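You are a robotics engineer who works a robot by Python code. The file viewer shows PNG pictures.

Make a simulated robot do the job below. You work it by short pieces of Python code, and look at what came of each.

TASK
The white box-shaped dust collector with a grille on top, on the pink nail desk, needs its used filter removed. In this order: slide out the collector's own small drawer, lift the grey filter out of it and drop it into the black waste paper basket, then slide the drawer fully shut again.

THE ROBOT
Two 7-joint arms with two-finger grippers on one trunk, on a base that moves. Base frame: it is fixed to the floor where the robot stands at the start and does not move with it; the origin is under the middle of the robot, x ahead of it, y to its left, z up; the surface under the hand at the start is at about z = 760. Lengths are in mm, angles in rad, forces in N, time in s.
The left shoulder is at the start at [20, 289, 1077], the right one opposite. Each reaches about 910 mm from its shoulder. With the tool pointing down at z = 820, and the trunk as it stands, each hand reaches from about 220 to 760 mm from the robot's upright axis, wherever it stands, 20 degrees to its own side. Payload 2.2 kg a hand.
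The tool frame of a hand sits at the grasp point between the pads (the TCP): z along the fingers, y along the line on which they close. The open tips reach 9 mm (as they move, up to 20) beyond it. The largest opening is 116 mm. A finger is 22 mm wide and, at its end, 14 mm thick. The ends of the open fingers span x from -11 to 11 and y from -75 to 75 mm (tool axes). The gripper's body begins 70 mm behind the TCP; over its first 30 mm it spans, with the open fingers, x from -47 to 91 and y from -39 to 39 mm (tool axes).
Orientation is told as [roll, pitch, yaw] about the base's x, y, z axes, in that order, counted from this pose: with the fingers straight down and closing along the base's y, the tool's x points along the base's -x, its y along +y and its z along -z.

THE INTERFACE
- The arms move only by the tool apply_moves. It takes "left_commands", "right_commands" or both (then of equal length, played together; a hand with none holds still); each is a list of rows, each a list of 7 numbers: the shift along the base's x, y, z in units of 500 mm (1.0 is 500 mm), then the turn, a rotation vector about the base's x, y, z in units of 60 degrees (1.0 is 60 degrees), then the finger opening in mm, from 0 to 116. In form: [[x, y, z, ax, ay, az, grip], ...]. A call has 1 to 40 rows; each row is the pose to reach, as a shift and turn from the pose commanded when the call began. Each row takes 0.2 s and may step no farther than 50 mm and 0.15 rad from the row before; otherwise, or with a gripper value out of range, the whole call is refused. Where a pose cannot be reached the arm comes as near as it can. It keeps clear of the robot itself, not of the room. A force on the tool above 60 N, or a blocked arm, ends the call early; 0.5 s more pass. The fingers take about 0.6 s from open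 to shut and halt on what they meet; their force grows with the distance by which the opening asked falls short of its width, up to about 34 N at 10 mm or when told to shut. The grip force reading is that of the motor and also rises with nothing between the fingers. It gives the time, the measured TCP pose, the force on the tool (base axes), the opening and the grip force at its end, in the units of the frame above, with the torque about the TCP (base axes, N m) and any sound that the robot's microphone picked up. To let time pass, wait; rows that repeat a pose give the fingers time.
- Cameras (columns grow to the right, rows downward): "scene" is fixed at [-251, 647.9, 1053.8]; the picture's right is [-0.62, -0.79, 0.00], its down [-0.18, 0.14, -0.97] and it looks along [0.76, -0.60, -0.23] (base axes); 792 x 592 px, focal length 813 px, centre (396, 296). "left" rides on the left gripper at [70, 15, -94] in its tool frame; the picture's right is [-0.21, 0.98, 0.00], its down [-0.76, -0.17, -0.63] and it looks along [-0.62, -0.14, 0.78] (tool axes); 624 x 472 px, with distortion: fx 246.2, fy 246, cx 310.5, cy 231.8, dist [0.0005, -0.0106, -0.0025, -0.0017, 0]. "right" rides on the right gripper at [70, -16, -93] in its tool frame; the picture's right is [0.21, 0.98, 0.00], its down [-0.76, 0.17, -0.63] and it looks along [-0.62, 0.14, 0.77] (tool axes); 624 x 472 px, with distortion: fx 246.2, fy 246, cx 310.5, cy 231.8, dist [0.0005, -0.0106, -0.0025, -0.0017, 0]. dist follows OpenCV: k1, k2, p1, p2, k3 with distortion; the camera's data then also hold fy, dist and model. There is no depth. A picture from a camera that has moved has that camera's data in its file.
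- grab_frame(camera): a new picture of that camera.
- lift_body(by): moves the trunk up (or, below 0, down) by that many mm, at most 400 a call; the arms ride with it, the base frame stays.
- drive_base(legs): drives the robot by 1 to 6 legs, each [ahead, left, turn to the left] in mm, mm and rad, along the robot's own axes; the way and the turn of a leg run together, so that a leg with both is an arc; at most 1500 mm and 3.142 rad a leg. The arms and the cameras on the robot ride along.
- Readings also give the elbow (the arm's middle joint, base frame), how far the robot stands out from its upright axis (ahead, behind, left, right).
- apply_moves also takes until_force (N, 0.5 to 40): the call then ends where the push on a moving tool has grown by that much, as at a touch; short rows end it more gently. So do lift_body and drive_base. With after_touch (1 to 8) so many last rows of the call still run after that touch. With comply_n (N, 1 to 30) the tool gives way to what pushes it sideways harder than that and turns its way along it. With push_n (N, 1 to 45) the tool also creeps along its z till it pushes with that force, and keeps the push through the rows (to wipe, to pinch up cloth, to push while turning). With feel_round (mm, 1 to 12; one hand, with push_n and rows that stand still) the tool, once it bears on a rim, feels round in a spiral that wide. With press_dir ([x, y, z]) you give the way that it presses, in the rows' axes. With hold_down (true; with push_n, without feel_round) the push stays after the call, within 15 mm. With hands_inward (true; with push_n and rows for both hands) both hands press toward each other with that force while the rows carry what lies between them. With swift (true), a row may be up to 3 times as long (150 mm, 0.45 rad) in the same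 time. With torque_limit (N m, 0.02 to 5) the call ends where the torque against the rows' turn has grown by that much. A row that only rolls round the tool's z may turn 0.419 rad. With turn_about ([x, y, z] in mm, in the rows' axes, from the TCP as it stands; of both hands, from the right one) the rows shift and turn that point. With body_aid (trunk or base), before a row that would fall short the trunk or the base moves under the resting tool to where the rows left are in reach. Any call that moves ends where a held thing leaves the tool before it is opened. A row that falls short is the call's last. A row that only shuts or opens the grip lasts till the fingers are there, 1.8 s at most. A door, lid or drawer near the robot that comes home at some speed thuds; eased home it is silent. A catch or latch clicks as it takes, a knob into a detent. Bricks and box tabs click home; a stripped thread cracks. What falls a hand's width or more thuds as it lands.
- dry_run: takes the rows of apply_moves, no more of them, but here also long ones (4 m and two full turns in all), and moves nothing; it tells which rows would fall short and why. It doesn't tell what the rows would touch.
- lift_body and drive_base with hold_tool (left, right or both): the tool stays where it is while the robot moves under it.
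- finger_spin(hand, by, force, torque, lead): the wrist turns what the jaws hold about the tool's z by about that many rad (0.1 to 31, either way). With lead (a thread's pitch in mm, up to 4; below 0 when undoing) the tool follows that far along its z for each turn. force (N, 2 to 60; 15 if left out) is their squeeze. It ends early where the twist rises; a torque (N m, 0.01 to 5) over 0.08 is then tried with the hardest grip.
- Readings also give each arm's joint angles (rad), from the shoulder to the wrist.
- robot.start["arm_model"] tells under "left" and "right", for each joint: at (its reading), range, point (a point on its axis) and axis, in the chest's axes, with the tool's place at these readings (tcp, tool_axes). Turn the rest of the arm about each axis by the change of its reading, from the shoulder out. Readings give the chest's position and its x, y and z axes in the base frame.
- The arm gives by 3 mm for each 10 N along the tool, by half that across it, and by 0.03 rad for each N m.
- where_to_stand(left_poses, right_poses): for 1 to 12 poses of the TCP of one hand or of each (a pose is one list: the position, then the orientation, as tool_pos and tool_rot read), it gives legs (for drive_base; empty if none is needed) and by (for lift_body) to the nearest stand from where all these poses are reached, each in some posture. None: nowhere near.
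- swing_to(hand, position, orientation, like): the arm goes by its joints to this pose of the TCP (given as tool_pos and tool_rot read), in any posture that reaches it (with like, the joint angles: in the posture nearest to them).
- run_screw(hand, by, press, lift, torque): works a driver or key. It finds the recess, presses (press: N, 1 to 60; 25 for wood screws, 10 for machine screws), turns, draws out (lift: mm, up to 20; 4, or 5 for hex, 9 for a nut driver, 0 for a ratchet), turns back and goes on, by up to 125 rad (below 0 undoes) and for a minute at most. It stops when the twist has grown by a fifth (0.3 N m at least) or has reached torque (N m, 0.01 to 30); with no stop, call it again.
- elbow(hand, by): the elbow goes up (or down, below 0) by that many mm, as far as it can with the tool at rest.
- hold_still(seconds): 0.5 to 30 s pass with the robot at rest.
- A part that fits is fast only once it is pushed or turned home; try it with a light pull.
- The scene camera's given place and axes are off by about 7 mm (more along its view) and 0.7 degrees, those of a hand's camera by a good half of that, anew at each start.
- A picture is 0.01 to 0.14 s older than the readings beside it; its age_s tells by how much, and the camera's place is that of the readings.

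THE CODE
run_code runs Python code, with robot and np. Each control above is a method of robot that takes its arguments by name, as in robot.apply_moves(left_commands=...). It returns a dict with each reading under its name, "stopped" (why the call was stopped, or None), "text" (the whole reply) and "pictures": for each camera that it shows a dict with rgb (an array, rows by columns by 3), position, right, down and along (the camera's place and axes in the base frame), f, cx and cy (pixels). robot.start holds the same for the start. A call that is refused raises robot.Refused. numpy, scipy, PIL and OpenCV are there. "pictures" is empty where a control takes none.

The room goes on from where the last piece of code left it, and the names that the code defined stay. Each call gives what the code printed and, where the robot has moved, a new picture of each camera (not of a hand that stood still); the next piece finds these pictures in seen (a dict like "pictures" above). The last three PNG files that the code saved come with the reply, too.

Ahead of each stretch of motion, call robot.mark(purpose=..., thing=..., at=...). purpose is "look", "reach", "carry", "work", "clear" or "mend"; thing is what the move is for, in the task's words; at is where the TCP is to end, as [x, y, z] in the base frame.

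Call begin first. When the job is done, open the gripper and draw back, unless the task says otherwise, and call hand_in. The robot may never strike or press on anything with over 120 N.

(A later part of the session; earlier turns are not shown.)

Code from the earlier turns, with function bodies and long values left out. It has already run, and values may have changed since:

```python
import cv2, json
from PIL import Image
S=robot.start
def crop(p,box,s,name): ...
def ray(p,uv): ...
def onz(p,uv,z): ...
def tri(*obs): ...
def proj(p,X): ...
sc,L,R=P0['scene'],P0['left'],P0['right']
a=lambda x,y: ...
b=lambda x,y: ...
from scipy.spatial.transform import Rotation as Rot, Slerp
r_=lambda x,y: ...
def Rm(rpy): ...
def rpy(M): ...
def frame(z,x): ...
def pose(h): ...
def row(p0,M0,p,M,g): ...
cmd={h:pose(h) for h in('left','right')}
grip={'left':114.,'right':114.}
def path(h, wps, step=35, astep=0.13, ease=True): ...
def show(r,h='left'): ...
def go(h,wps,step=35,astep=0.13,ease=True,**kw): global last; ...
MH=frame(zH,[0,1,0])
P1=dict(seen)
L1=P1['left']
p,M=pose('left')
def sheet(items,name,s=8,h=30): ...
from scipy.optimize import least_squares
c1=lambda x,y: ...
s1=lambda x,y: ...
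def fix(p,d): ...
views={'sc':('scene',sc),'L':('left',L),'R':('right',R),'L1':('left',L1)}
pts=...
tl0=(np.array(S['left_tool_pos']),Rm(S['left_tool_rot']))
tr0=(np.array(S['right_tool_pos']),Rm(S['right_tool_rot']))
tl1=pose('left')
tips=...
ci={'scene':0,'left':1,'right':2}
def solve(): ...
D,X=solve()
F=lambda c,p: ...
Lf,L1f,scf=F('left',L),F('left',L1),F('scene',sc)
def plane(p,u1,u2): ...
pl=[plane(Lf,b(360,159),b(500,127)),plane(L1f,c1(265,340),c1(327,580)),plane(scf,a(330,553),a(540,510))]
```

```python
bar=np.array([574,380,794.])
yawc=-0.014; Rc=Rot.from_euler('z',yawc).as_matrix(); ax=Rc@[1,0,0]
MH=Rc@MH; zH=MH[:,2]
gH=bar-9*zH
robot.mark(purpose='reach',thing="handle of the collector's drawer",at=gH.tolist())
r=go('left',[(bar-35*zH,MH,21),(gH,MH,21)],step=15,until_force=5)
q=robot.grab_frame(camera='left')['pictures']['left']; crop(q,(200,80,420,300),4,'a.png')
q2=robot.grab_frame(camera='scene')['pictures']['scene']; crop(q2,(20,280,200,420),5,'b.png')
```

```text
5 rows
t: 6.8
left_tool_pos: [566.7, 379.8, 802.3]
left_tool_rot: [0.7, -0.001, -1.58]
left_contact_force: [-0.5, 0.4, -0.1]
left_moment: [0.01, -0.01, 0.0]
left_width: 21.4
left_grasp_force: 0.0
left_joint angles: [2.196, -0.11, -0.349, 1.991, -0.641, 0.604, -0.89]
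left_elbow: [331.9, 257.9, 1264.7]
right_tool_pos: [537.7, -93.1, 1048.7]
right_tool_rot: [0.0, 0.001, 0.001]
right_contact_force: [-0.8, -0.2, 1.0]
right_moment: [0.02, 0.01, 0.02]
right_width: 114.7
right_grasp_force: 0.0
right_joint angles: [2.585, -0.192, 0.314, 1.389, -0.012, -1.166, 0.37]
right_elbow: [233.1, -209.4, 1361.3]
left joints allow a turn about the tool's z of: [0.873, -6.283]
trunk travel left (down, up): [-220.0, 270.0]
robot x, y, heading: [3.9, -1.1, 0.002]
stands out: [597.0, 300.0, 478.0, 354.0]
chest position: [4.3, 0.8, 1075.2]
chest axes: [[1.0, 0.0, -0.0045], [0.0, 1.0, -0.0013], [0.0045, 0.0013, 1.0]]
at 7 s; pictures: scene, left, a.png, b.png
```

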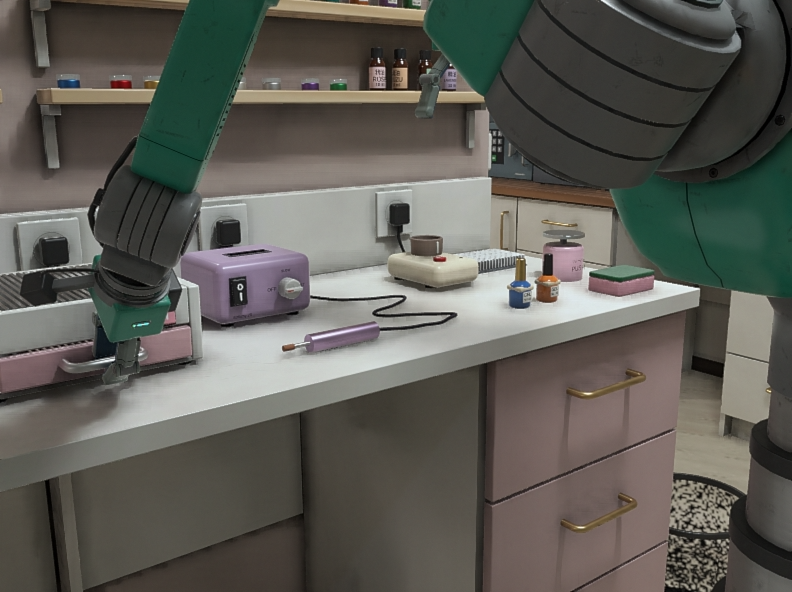

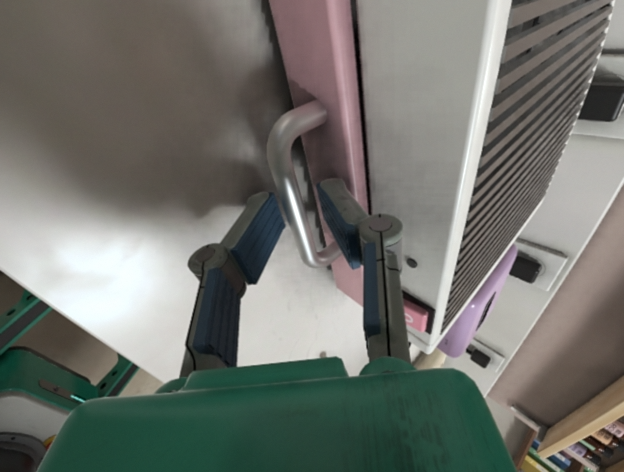

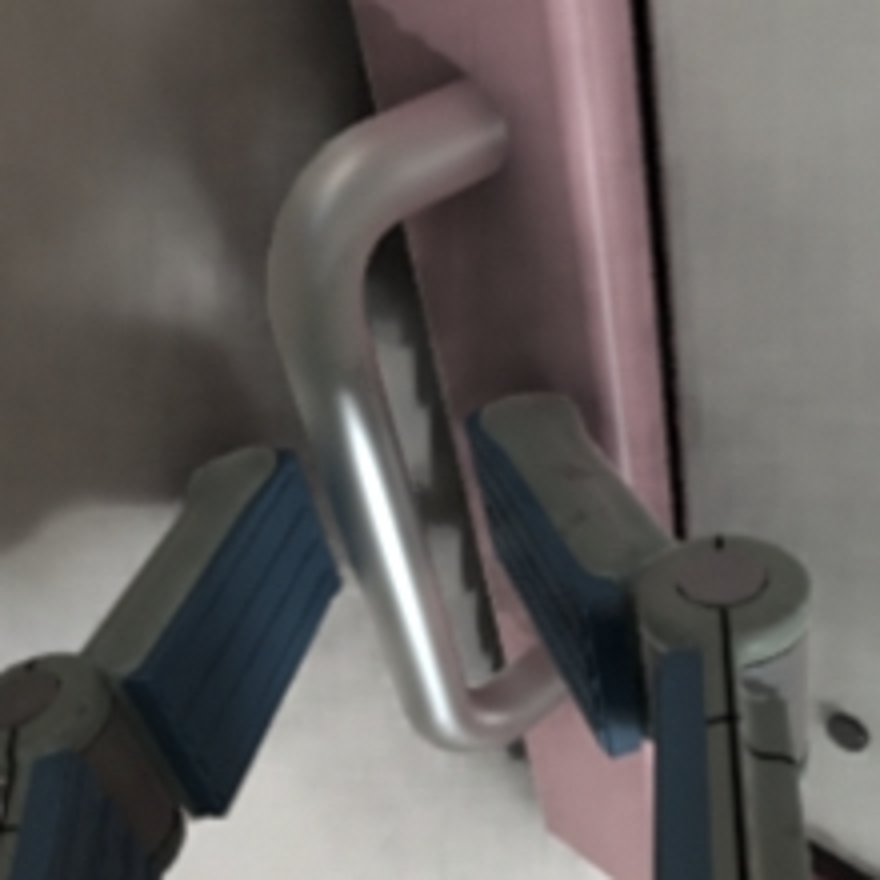

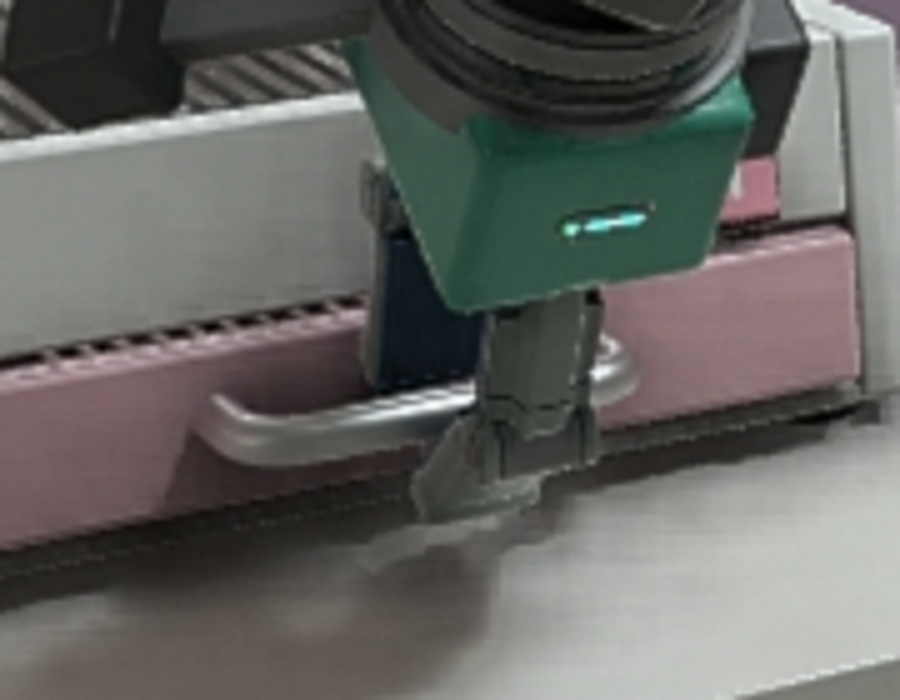

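```python
L2=seen['left']; views['L2']=('left',L2); c2=lambda x,y:(200+x/4-.5,80+y/4-.5)
pts['led']['L2']=c2(848,731); pts['hl']['L2']=c2(482,125); pts['tfr']['L2']=(429,353.5)
tips=[t_ for t_ in tips if not(t_[0]=='sc' and t_[2]==0)]
D,X=solve()
Lf,L1f,L2f,scf=F('left',L),F('left',L1),F('left',L2),F('scene',sc)
pl=[plane(Lf,b(360,159),b(500,127)),plane(L1f,c1(265,340),c1(327,580)),plane(scf,a(330,553),a(540,510)),plane(L2f,c2(338,400),c2(418,640))]
p,M=pose('left')
for y in (360,380,400):
    A=np.array([[n[0],n[2]] for n,_ in pl]);bb=np.array([d-n[1]*y for n,d in pl]);s=np.linalg.lstsq(A,bb,rcond=None)[0];print(y,s.round(1),(A@s-bb).round(1),(M.T@([s[0],y,s[1]]-p)).round(1))
```

```text
[[-2.5987  1.5405 -0.8434  0.0039  0.0035  0.0088]
 [ 5.2302 -0.323   2.8087  0.0083  0.0034  0.0024]
 [-2.7706 -0.046   0.9442 -0.0014  0.0012  0.0028]]
[10.4 64.3  6.  12.6 18.6]
[-0.4 -0.2 -0.7  0.4  0.   0.  -0.2 -0.6 -0.2  0.3 -0.4 -0.3  0.1  0.3 -0.5  0.3 -0.  -0.2 -0.   0.3  0.3 -0.1  0.4 -0.5 -0.3  0.3 -0.6 -0.   0.5  0.1  0.3
 -0.1  0.4 -0.   0.6  0.2  0.7  0.8  0.3 -0.3 -0.2  0.4  1.1  0.4  0.2  0.1 -0.3  0.1  0.2  0.2 -0.7  0.1 -3.1 -0.1 -0.  -0.1  0.1 -0.4  0.6  0.   0.7  0.1
  0.8 -0.4 -0.1 -0.2 -0.3  0.1 -0.4  0.  -0.1 -0.  -0.2 -0.   0.6 -0.2 -0.1  0.  -0.1 -0.7  0.7 -0.8  0.2 -0.4  0.8  0.7  0.7  0.1  0.6 -0.8 -0.4  1.2  0.
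 -0.5 -0.4  0.4 -1.6  0.7 -0.4 -0.  -1.2 -1.1 -0.2 -0.1  0.   0.  -0.4  0.3 -0.1  0.4  0.4  0.9  1.7 -0.1  0.7  1.4  0.6  0.4 -0.9 -0.   0.2 -0.2  0.2  0.5
 -0.7  3.1 -1.   0.  -0.2]
tfr [606.9 260.9 853.3]
tbr [827.1 255.7 853.1]
tbl [827.8 494.9 854.3]
led [606.4 344.5 837.2]
O [600.1 304.3 840. ]
hr [597.9 339.7 795.3]
hl [598.7 420.3 795.4]
tip [564.4 171.3 771.1]
O2 [712.9 152.9 818.1]
dtr [600.6 277.2 808.3]
dbl [601.1 481.  775.8]
plug [926.4 324.9 857.1]
360 [573.7 793. ] [-1.1 -0.7  0.3 -0.6] [-19.7  -0.5  11.8]
380 [573.7 792.9] [-0.9 -0.4  0.2 -0.7] [ 0.3 -0.7 11.7]
400 [573.7 792.8] [-0.8 -0.2  0.2 -0.8] [20.3 -0.9 11.6]
at 7 s; pictures: none, as the robot has not moved
```

```python
gH=gH+2*zH
p0,M0=cmd['left']
last=robot.apply_moves(left_commands=[row(p0,M0,gH,MH,12),row(p0,M0,gH,MH,0)]); cmd['left']=(gH,MH); grip['left']=0; show(last)
pH0=pose('left')[0]
if 3<last['left_width']<13:
    end=gH-160*ax
    robot.mark(purpose='work',thing="collector's drawer (slide out)",at=end.tolist())
    r=go('left',[(end,MH,0)],step=12,until_force=8)
```

```text
{'stopped': None, 't': 8.1, 'left_tool_pos': [567.3, 378.0, 801.0], 'left_tool_rot': [0.696, -0.005, -1.578], 'left_contact_force': [-0.9, -1.0, -0.3], 'left_moment': [-0.03, 0.0, 0.12], 'left_width': 4.9, 'left_grasp_force': 34.0, 'left_joint angles': [2.19, -0.11, -0.347, 1.986, -0.639, 0.6, -0.887], 'left_elbow': [333.7, 258.0, 1259.4], "left joints allow a turn about the tool's z of": [0.873, -6.283], 'robot x, y, heading': [3.9, -1.1, 0.002], 'chest position': [4.4, 0.9, 1075.1]}
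15 rows
t: 14.8
left_tool_pos: [428.1, 380.9, 801.4]
left_tool_rot: [0.698, -0.004, -1.577]
left_contact_force: [0.5, 0.5, -2.3]
left_moment: [-0.12, -0.01, 0.09]
left_width: 4.9
left_grasp_force: 33.9
left_joint angles: [2.21, -0.164, -0.429, 2.421, -0.517, 0.986, -1.077]
left_elbow: [326.7, 241.7, 1268.1]
right_tool_pos: [538.0, -91.4, 1048.6]
right_tool_rot: [0.0, 0.001, 0.001]
right_contact_force: [0.0, -0.2, 1.0]
right_moment: [0.04, -0.02, 0.0]
right_width: 114.7
right_grasp_force: 0.0
right_joint angles: [2.585, -0.19, 0.314, 1.389, -0.012, -1.166, 0.37]
right_elbow: [233.1, -209.4, 1361.3]
left joints allow a turn about the tool's z of: [0.524, -6.283]
trunk travel left (down, up): [-220.0, 270.0]
robot x, y, heading: [3.9, -1.1, 0.002]
stands out: [590.0, 300.0, 479.0, 354.0]
chest position: [6.0, 2.2, 1075.4]
chest axes: [[1.0, 0.0002, -0.0046], [-0.0002, 1.0, -0.0018], [0.0046, 0.0018, 1.0]]
stopped in row 14 (left hand): the force on the tool changed by as much as was asked; the commanded pose now lies on the row's line, as far along as the tool got
at 15 s; pictures: scene, left
```

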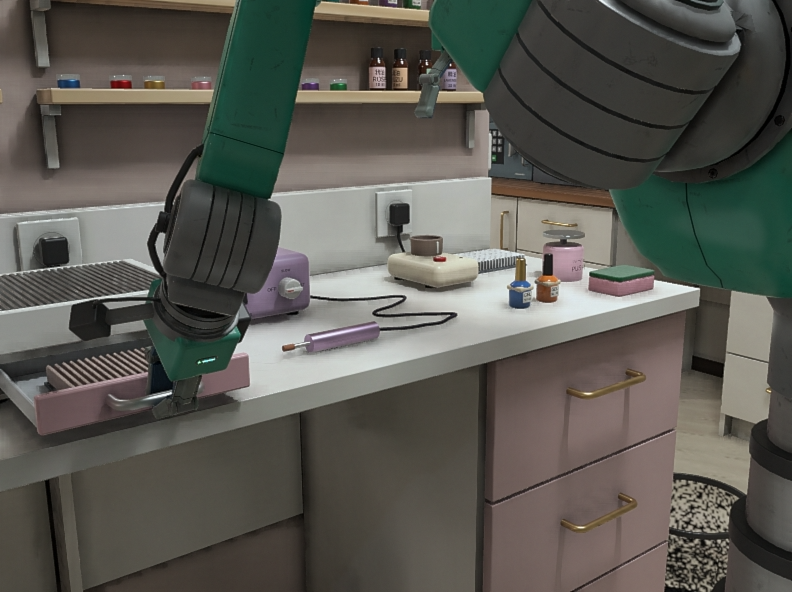

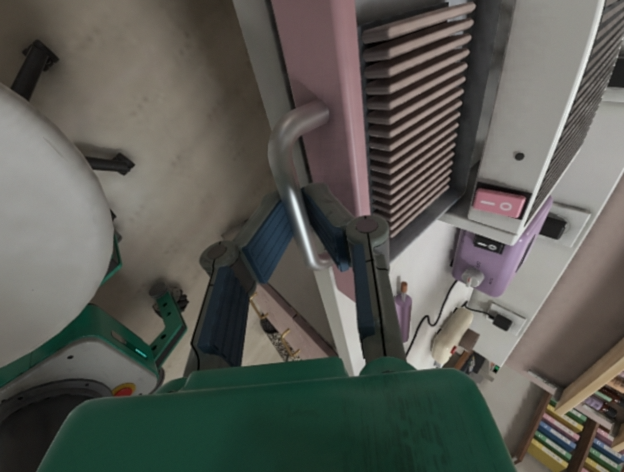

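```python
P3=dict(seen); L3=P3['left']; sc3=P3['scene']; R3=robot.grab_frame(camera='right')['pictures']['right']
pH1=pose('left')[0]
crop(L3,(330,0,560,280),4,'a.png')
crop(sc3,(0,300,260,450),5,'b.png')
crop(R3,(464,110,624,270),6,'c.png')
print(proj(F('left',L3),[X['led'],X['O'],X['tfr']]))
```

```text
[[519.08240574 156.09807718]
 [505.40572155 205.07376804]
 [512.08401462 244.39455891]]
at 15 s; pictures: a.png, b.png, c.png
```

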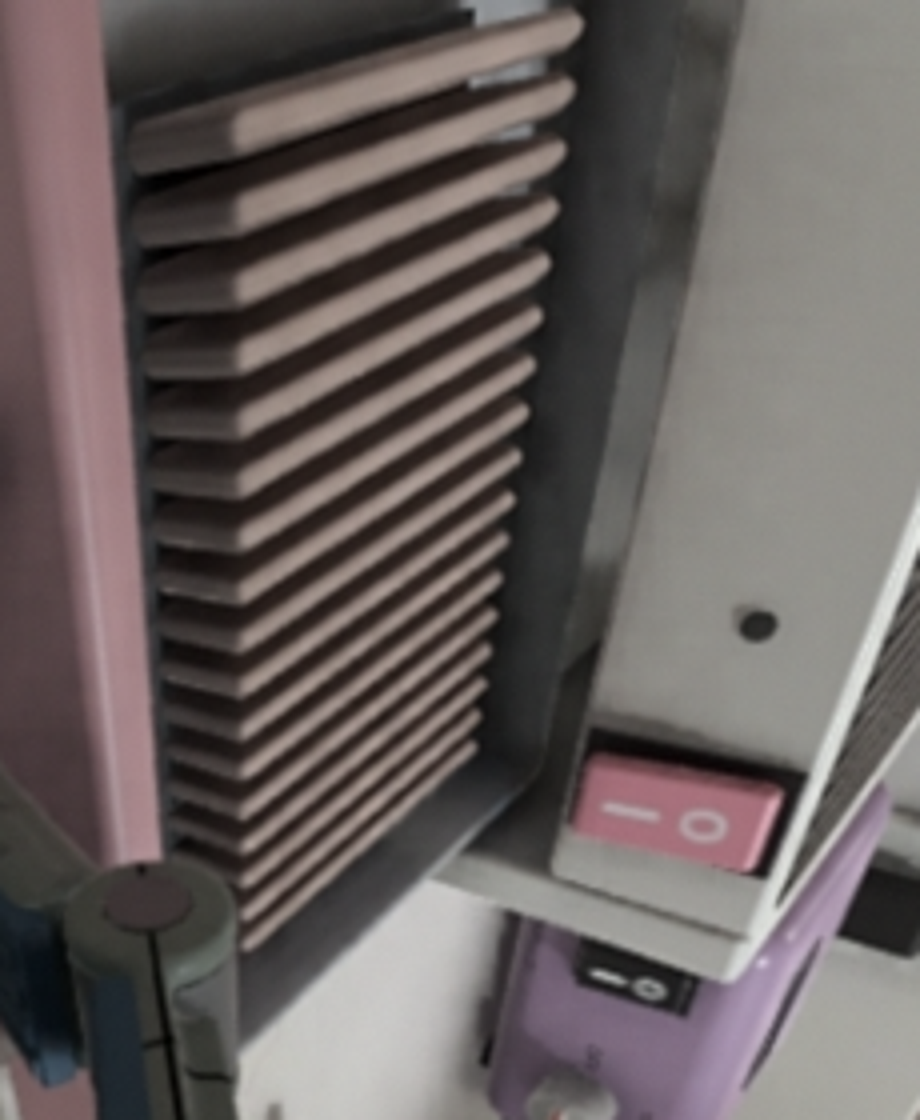

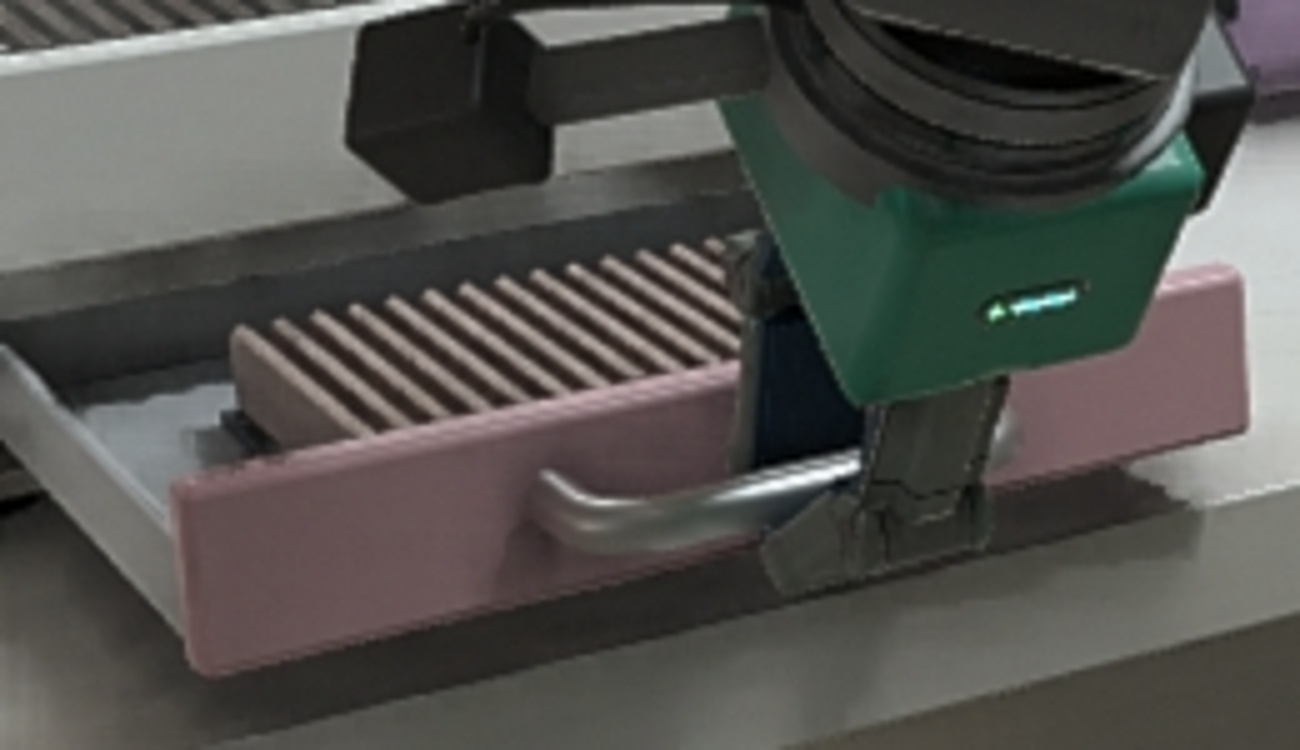

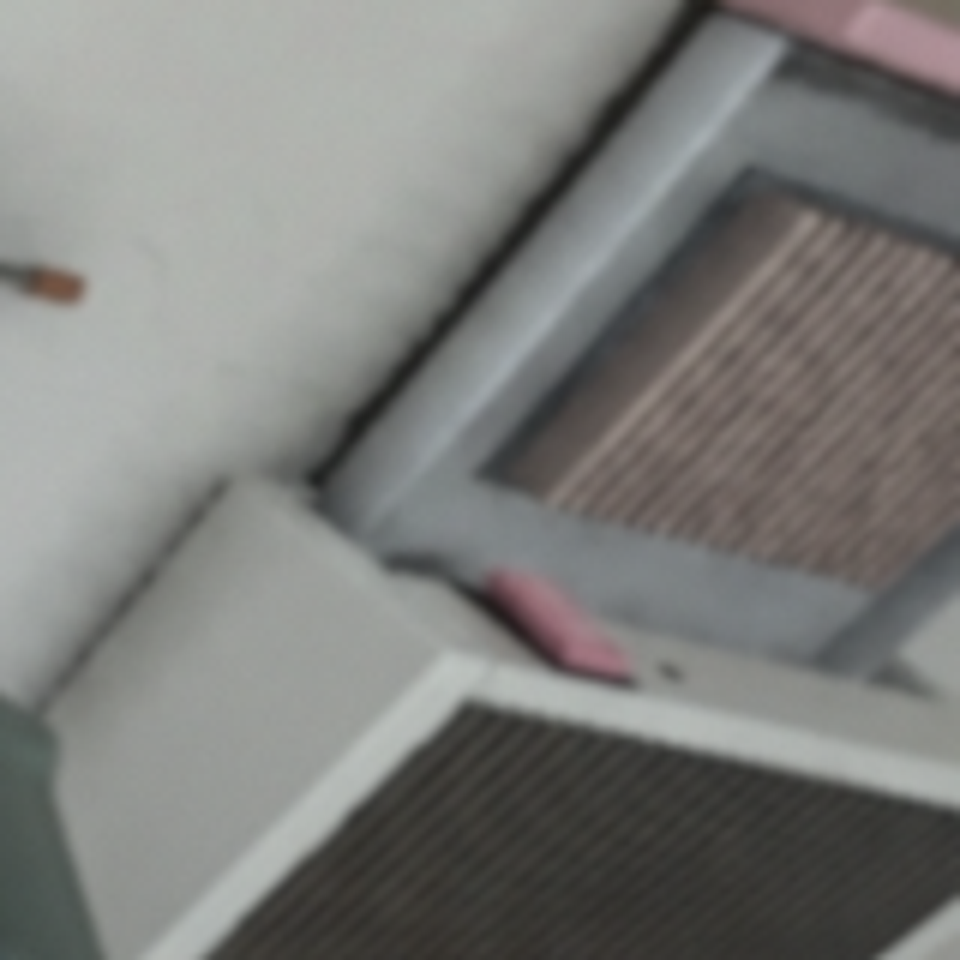

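```python
L3f,R3f=F('left',L3),F('right',R3); Rf=F('right',R)
c3=lambda x,y:(330+x/4-.5,y/4-.5); s3=lambda x,y:(x/5-.5,300+y/5-.5); r3=lambda x,y:(464+x/6-.5,110+y/6-.5)
print('pleat back left',tri((L3f,c3(580,24)),(scf,s3(241,327))))
print('pleat back right',tri((L3f,c3(476,746)),(R3f,r3(548,500))))
print('pleat front right',tri((L3f,c3(247,946)),(R3f,r3(812,210))))
for z in (798,801,804):
    print(z,[onz(L3f,c3(*q),z).round(1) for q in [(240,128),(580,24),(476,746),(247,946)]])
print('base back left',tri((L3f,c3(472,10)),(scf,s3(222,412))))
for z in (780,784): print('base',z,[onz(R3f,r3(*q),z).round(1) for q in [(750,168),(478,473)]],onz(L3f,c3(112,106),z).round(1))
print('drawer back right top',onz(L3f,c3(540,775),803).round(1),'side wall',onz(R3f,r3(785,42),803).round(1),onz(R3f,r3(370,530),803).round(1), onz(L3f,c3(245,1045),803).round(1))
print('front panel inner top',onz(L3f,c3(105,100),809).round(1),onz(L3f,c3(160,800),809).round(1))
print('switch',[onz(L3f,c3(*q),z).round(1) for q,z in [((780,790),845),((590,760),816)]])
print('stool foot',tri((L3f,(126,163)),(Rf,(424,27))),tri((L3f,(40,50)),(Rf,(488,46))))
for z in (450,500,550): print('seat',z,[onz(L3f,q,z).round(0) for q in [(0,85),(70,145),(105,200),(112,250),(85,305),(10,350)]],[onz(Rf,q,z).round(0) for q in [(543,0),(565,30),(600,38)]])
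print('robot wheels',onz(L3f,(175,297),60).round(0),onz(L1f,(138,308),60).round(0),onz(L1f,(42,230),60).round(0))
crop(L3,(230,270,350,380),8,'a.png')
crop(L,(0,80,120,140),8,'b.png')
```

```text
pleat back left (array([575.1, 441.3, 802.7]), [0.3, 0.3])
pleat back right (array([581.4, 320.4, 798.9]), [0.9, 0.9])
pleat front right (array([500. , 320.9, 798.8]), [0.9, 0.9])
798 [array([503.8, 441.7, 798. ]), array([586.7, 440.9, 798. ]), array([585.5, 318.4, 798. ]), array([502.3, 319.4, 798. ])]
801 [array([499.7, 442. , 801. ]), array([579.7, 441.2, 801. ]), array([578.6, 322.9, 801. ]), array([498.2, 323.9, 801. ])]
804 [array([495.6, 442.3, 804. ]), array([572.7, 441.5, 804. ]), array([571.6, 327.5, 804. ]), array([494.2, 328.5, 804. ])]
base back left (array([580.3, 445.4, 784.3]), [0.3, 0.3])
base 780 [array([496.3, 317.5, 780. ]), array([583.9, 315.7, 780. ])] [503.4 446.4 780. ]
base 784 [array([496. , 312.8, 784. ]), array([582.7, 311. , 784. ])] [498.9 446.5 784. ]
drawer back right top [611.  298.2 803. ] side wall [470. 274. 803.] [597.9 273.1 803. ] [494.4 302.  803. ]
front panel inner top [469.7 447.9 809. ] [469.3 375.2 809. ]
switch [array([634.1, 294.6, 845. ]), array([601.2, 311.6, 816. ])]
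stool foot (array([374.5, 279.5,  20.6]), [2.0, 2.0]) (array([365.1, 553.9,  -9.1]), [0.4, 0.4])
seat 450 [array([323., 482., 450.]), array([341., 407., 450.]), array([330., 331., 450.]), array([293., 262., 450.]), array([214., 204., 450.]), array([111., 204., 450.])] [array([307., 355., 450.]), array([337., 443., 450.]), array([325., 538., 450.])]
seat 500 [array([330., 478., 500.]), array([346., 412., 500.]), array([337., 345., 500.]), array([304., 283., 500.]), array([233., 233., 500.]), array([142., 233., 500.])] [array([319., 322., 500.]), array([347., 403., 500.]), array([336., 491., 500.])]
seat 550 [array([337., 474., 550.]), array([351., 417., 550.]), array([343., 359., 550.]), array([314., 305., 550.]), array([253., 261., 550.]), array([174., 261., 550.])] [array([331., 288., 550.]), array([357., 362., 550.]), array([346., 444., 550.])]
robot wheels [ 245. -174.   60.] [ 238. -169.   60.] [224. 200.  60.]
at 15 s; pictures: a.png, b.png
```

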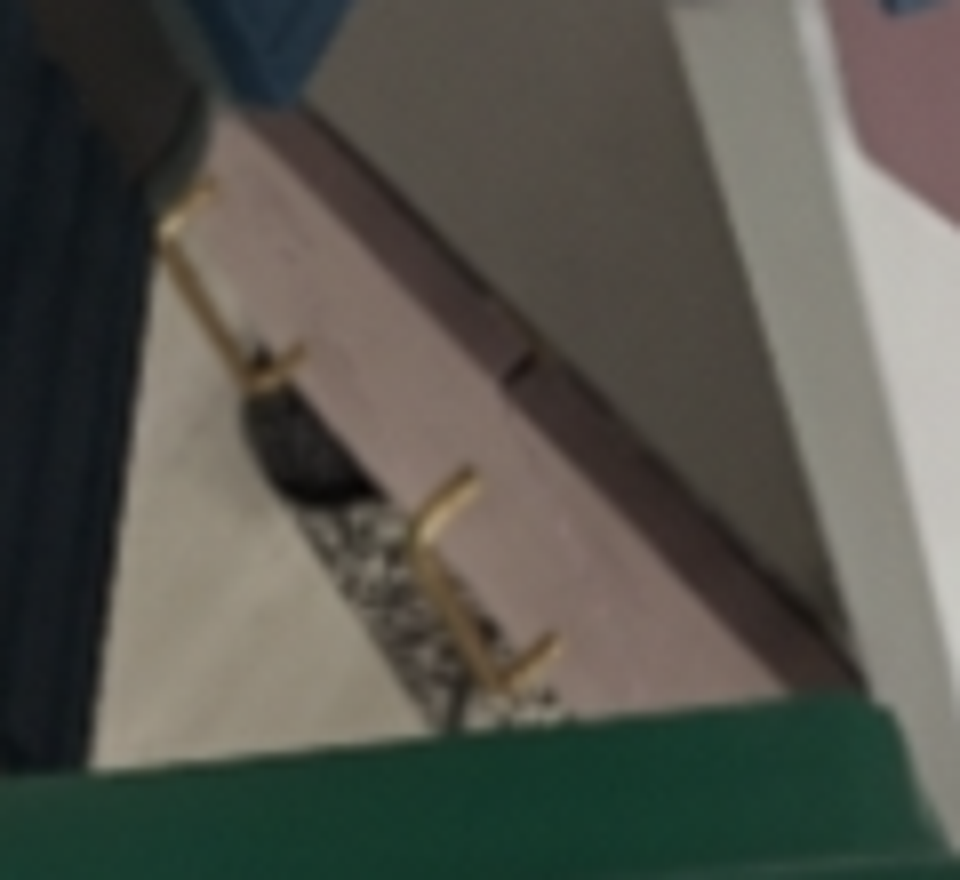

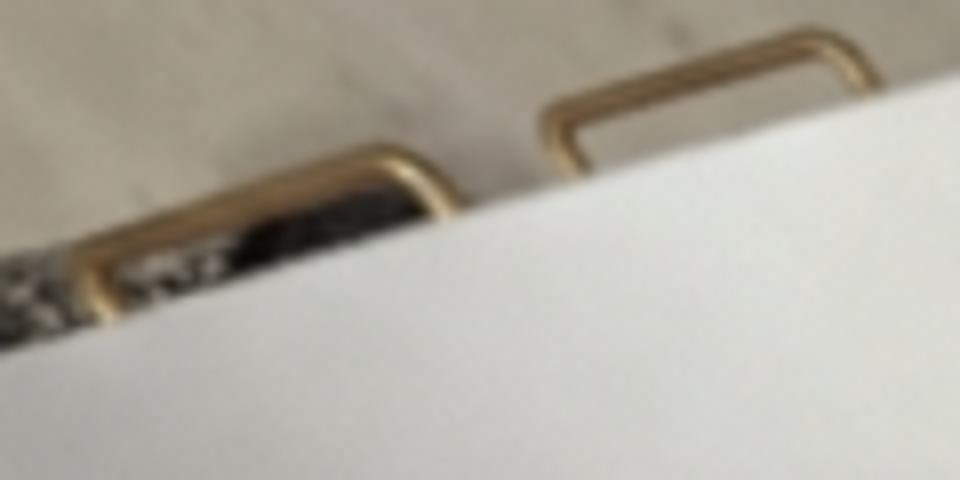

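```python
MF=Rc@frame([0,0,-1],[0,1,0])
p,M=cmd['left']
robot.mark(purpose='clear',thing="handle of the collector's drawer",at=(p-18*zH).tolist())
last=robot.apply_moves(left_commands=[[0,0,0,0,0,0,22]]); grip['left']=22; show(last)
hov=np.array([538,382,862.])
mid=lambda f:Slerp([0,1],Rot.from_matrix([MH,MF]))(f).as_matrix()
robot.mark(purpose='reach',thing='grey filter',at=[538,382,797])
p1=p-18*zH
r=go('left',[(p1,MH,22),(p1+[2,0,35],mid(.15),26),(p1+[40,0,62],mid(.5),60),(p1+[90,0,62],mid(.87),90),(hov,MF,90)],step=25,astep=.1)
```

```text
{'stopped': None, 't': 16.2, 'left_tool_pos': [426.8, 380.8, 802.9], 'left_tool_rot': [0.698, -0.006, -1.585], 'left_contact_force': [-0.3, 0.6, 0.8], 'left_mean force': [-0.03, -0.45, -1.49], 'left_moment': [0.0, 0.01, -0.02], 'left_width': 20.0, 'left_grasp_force': 0.0, 'left_joint angles': [2.211, -0.157, -0.435, 2.417, -0.534, 0.986, -1.079], 'left_elbow': [327.0, 243.4, 1269.1], "left joints allow a turn about the tool's z of": [0.524, -6.283], 'robot x, y, heading': [3.9, -1.1, 0.002], 'chest position': [4.3, 0.7, 1075.4]}
10 rows
t: 18.9
left_tool_pos: [536.5, 381.5, 862.2]
left_tool_rot: [-0.001, -0.005, -1.59]
left_contact_force: [0.5, -0.1, -0.5]
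left_moment: [0.03, -0.01, 0.05]
left_width: 88.4
left_grasp_force: 0.1
left_joint angles: [2.314, 0.565, 0.342, 1.658, -0.848, -0.897, -1.157]
left_elbow: [268.8, 472.5, 1265.8]
right_tool_pos: [537.8, -91.8, 1048.7]
right_tool_rot: [0.0, 0.001, 0.001]
right_contact_force: [-1.0, -0.3, -0.2]
right_moment: [0.0, -0.01, 0.0]
right_width: 114.7
right_grasp_force: 0.0
right_joint angles: [2.587, -0.188, 0.312, 1.391, -0.012, -1.164, 0.368]
right_elbow: [233.8, -209.0, 1361.6]
left joints allow a turn about the tool's z of: [1.92, -5.411]
trunk travel left (down, up): [-220.0, 270.0]
robot x, y, heading: [3.9, -1.1, 0.002]
stands out: [597.0, 300.0, 557.0, 353.0]
chest position: [5.3, 2.0, 1075.6]
chest axes: [[1.0, 0.0001, -0.0043], [-0.0001, 1.0, -0.0022], [0.0043, 0.0022, 1.0]]
at 19 s; pictures: scene, left
```

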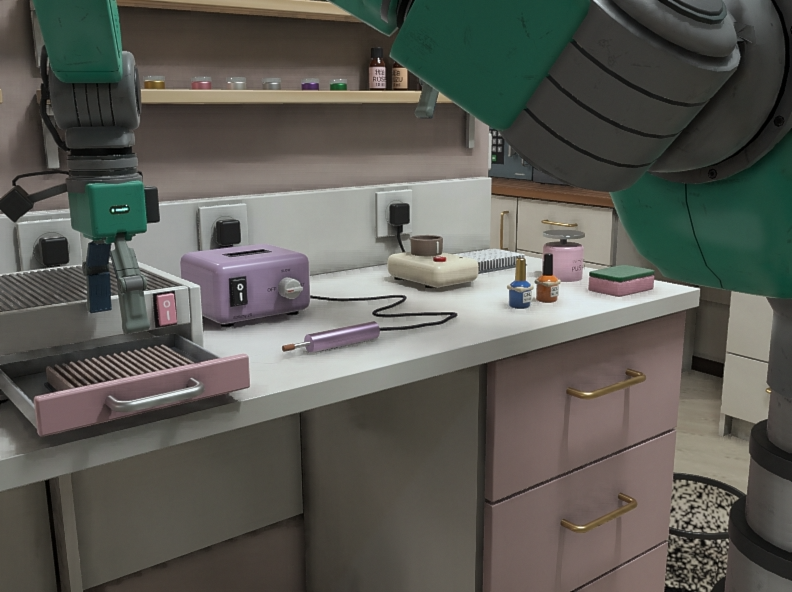

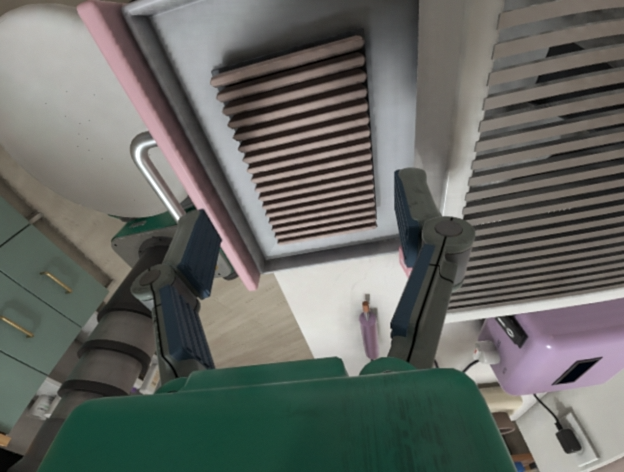

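```python
P4=dict(seen); L4=P4['left']; L4f=F('left',L4); tl4=pose('left')
crop(L4,(120,10,490,320),3.5,'a.png')
def intool(cam,tl,uv,x):
    p,M=tl;o,d=ray(cam,uv);o=M.T@(o-p);d=M.T@d;return (o+d*(x-o[0])/d[0]).round(1)
print('tips',[intool(L4f,tl4,q,10.5) for q in [(395,171),(425,173),(203,209),(181,219)]])
print('knuckle',[intool(L4f,tl4,q,12) for q in [(449,228),(474,235),(148,277),(131,288)]])
for z in (799,802): print(z,[onz(L4f,q,z).round(1) for q in [(213,80),(363,41),(376,224),(278,240)]])
print('collector face',[onz(L4f,q,853.5).round(1) for q in [(476,20),(455,150)]],[onz(L4f,q,812).round(1) for q in [(418,20),(415,150)]])
print('handle',[onz(L4f,q,794).round(1) for q in [(148,172),(172,207)]])
def topdown(cam,z,x0,x1,y0,y1,s):
    xs=np.arange(x1,x0,-s);ys=np.arange(y1,y0,-s);Y,Xg=np.meshgrid(ys,xs)
    Pp=np.stack([Xg.ravel(),Y.ravel(),np.full(Xg.size,z)],1).astype(float); d=Pp-cam['position']
    ok=(d@cam['along'])>0.45*np.linalg.norm(d,axis=1); uv=proj(cam,Pp); uv[~ok]=-10
    uv=uv.reshape(*Xg.shape,2).astype(np.float32)
    return cv2.remap(np.asarray(cam['rgb']).astype(np.uint8),uv[...,0],uv[...,1],cv2.INTER_CUBIC)
ims=[]
for cam in (L1f,L3f,L4f,scf):
    im=topdown(cam,0,-700,900,-1600,800,4).copy()
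    for x in range(-600,900,200):
        for y in range(-1400,800,200): cv2.circle(im,(int((800-y)/4),int((900-x)/4)),3 if x==0==y else 1,(255,0,0),-1)
    ims.append(im)
Image.fromarray(np.vstack([np.hstack(ims[:2]),np.hstack(ims[2:])])).save('b.png')
crop(L4,(0,180,320,472),3.5,'c.png')
```

```text
tips [array([10.5, 49.4, 17. ]), array([10.5, 60.6,  9.6]), array([ 10.5, -50. ,  17.2]), array([ 10.5, -60.2,  11.3])]
knuckle [array([ 12. ,  53.7, -30.4]), array([ 12. ,  58.9, -35.4]), array([ 12. , -54.8, -30. ]), array([ 12. , -59.3, -34.5])]
799 [array([503.5, 442.9, 799. ]), array([584. , 440.7, 799. ]), array([582.1, 323.2, 799. ]), array([501.4, 325.9, 799. ])]
802 [array([504.5, 443. , 802. ]), array([583.5, 440.9, 802. ]), array([581.6, 325.7, 802. ]), array([502.5, 328.3, 802. ])]
collector face [array([610.4, 441.5, 853.5]), array([608.6, 399.2, 853.5])] [array([606.4, 443.4, 812. ]), array([606.3, 383.6, 812. ])]
handle [array([431.6, 403. , 794. ]), array([431. , 373.3, 794. ])]
at 19 s; pictures: a.png, b.png, c.png
```

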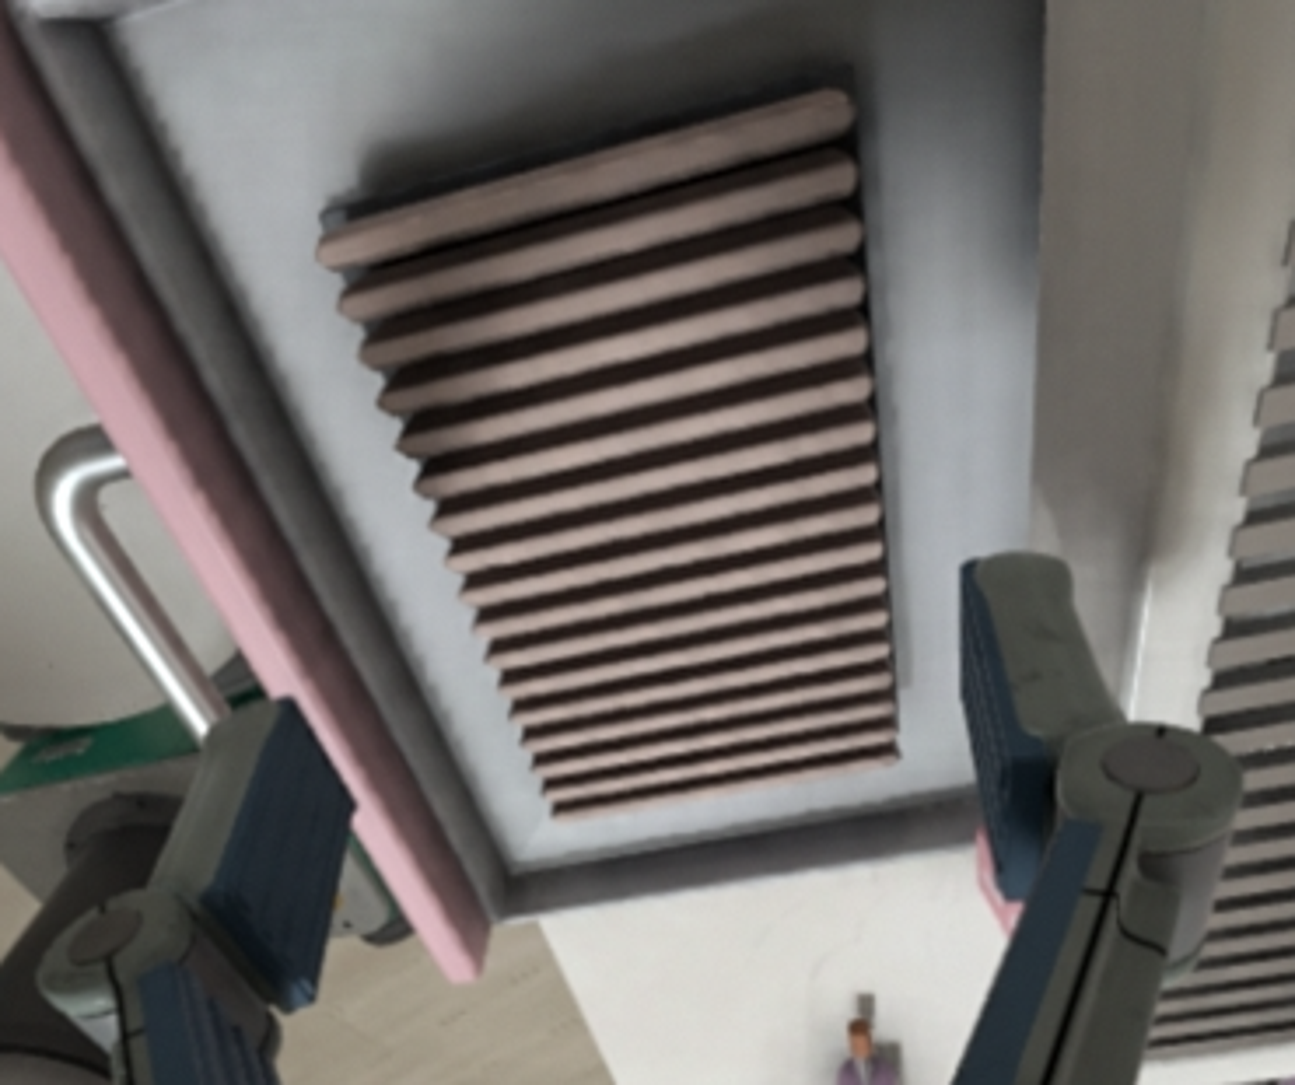

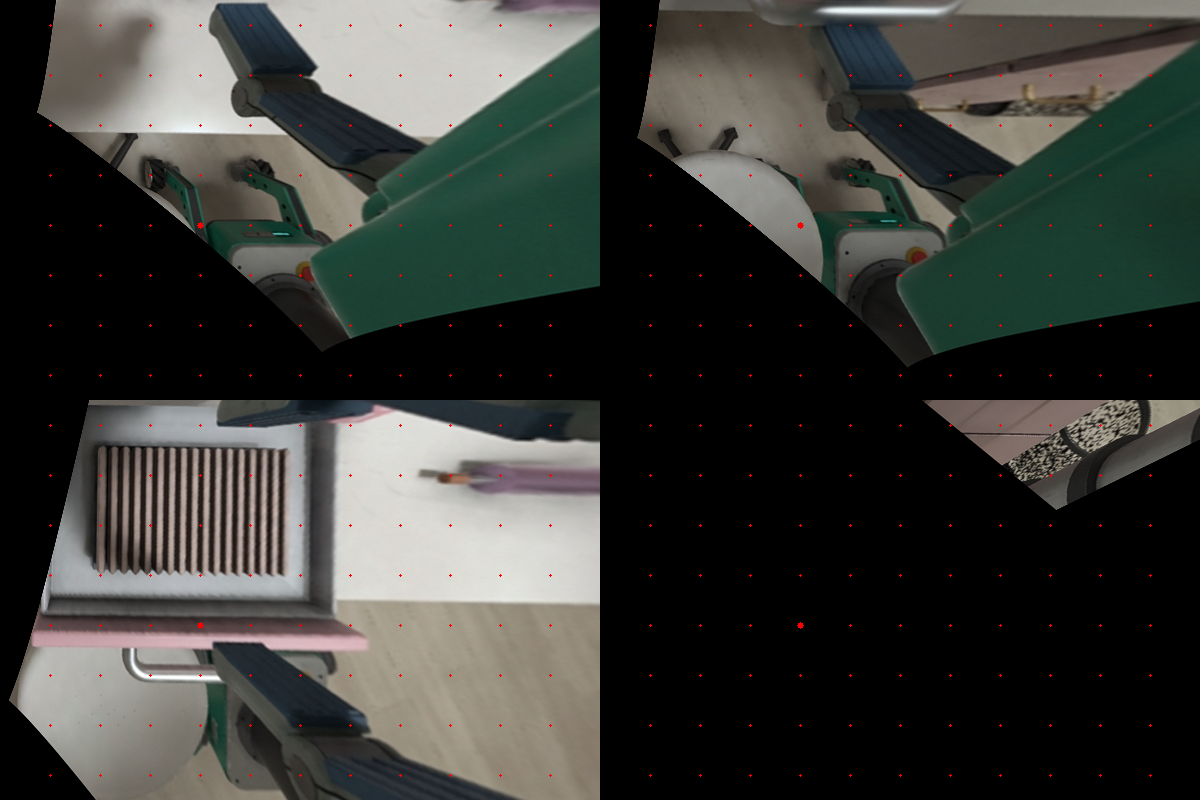

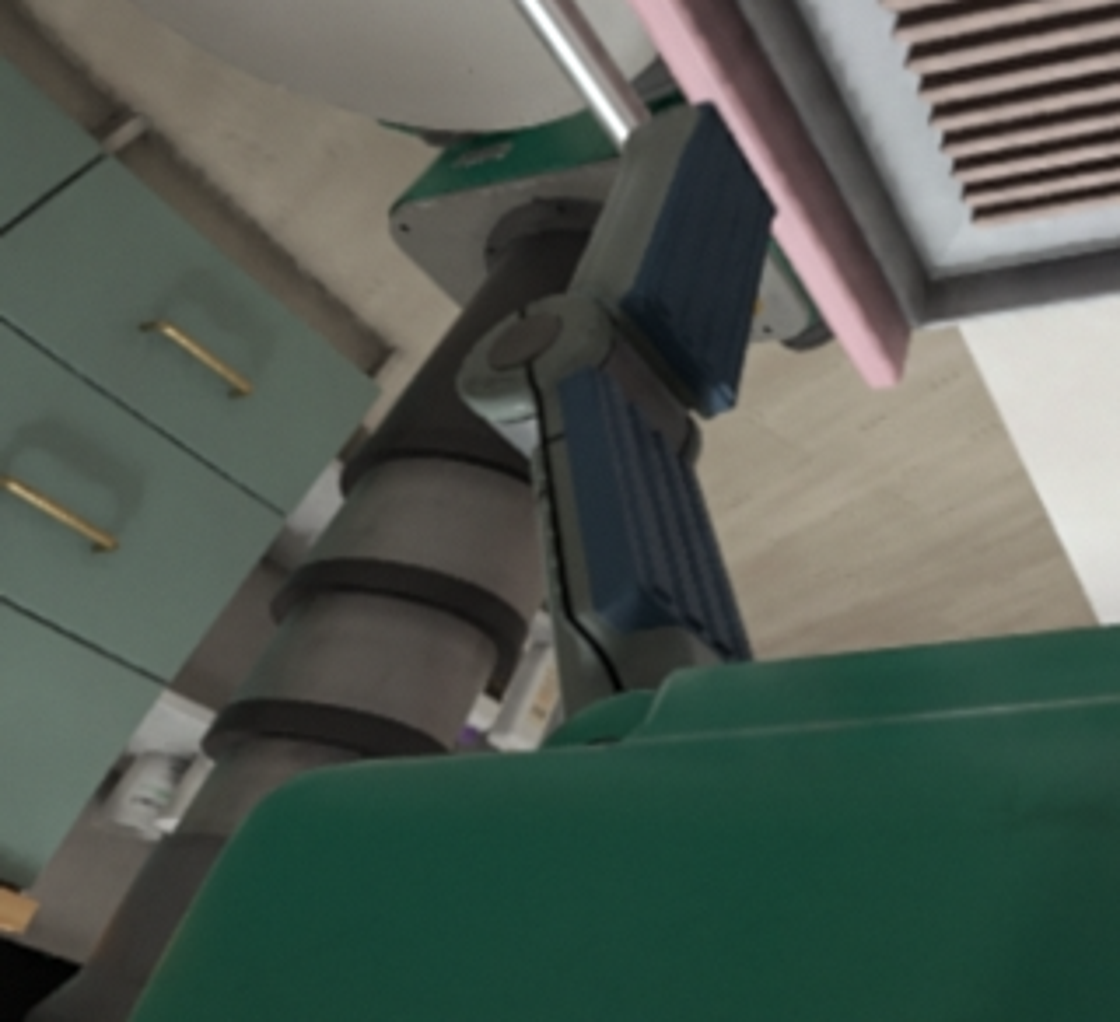

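```python
gF=np.array([541,384,801.])
robot.mark(purpose='reach',thing='grey filter',at=gF.tolist())
r=go('left',[([540.5,384,830],MF,90),(gF,MF,90)],step=15,until_force=4)
if not r['stopped']:
    last=robot.apply_moves(left_commands=[[1.5/500,0,0,0,0,0,78],[2/500,0,0,0,0,0,66],[2/500,0,0,0,0,0,66]]); grip['left']=66; cmd['left']=(gF+[2,0,0],MF); show(last)
q2=robot.grab_frame(camera='scene')['pictures']['scene']; crop(q2,(0,270,220,440),5,'b.png')
```

```text
6 rows
t: 21.8
left_tool_pos: [539.2, 383.3, 801.8]
left_tool_rot: [0.005, -0.003, -1.591]
left_contact_force: [0.5, 0.6, -0.5]
left_moment: [0.0, 0.02, -0.02]
left_width: 88.4
left_grasp_force: 0.1
left_joint angles: [2.189, 0.541, 0.323, 1.632, -0.876, -0.78, -1.145]
left_elbow: [295.0, 465.7, 1237.4]
right_tool_pos: [538.0, -91.8, 1048.7]
right_tool_rot: [0.0, 0.001, 0.001]
right_contact_force: [-0.5, 0.6, -0.2]
right_moment: [-0.01, -0.01, -0.03]
right_width: 114.7
right_grasp_force: 0.1
right_joint angles: [2.587, -0.188, 0.312, 1.391, -0.012, -1.164, 0.368]
right_elbow: [233.8, -209.0, 1361.6]
left joints allow a turn about the tool's z of: [1.92, -5.411]
trunk travel left (down, up): [-220.0, 270.0]
robot x, y, heading: [3.9, -1.1, 0.002]
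stands out: [599.0, 299.0, 549.0, 353.0]
chest position: [5.5, 2.0, 1075.6]
chest axes: [[1.0, 0.0, -0.0045], [0.0, 1.0, -0.0022], [0.0045, 0.0022, 1.0]]
{'stopped': None, 't': 22.9, 'left_tool_pos': [539.0, 382.1, 800.9], 'left_tool_rot': [0.003, -0.004, -1.591], 'left_contact_force': [0.0, 0.2, 0.4], 'left_moment': [-0.04, 0.04, 0.02], 'left_width': 80.6, 'left_grasp_force': 34.4, 'left_joint angles': [2.185, 0.541, 0.326, 1.625, -0.873, -0.784, -1.15], 'left_elbow': [295.0, 467.2, 1233.4], "left joints allow a turn about the tool's z of": [1.92, -5.411], 'robot x, y, heading': [3.9, -1.1, 0.002], 'chest position': [5.4, 1.9, 1075.6]}
at 23 s; pictures: scene, left, b.png
```

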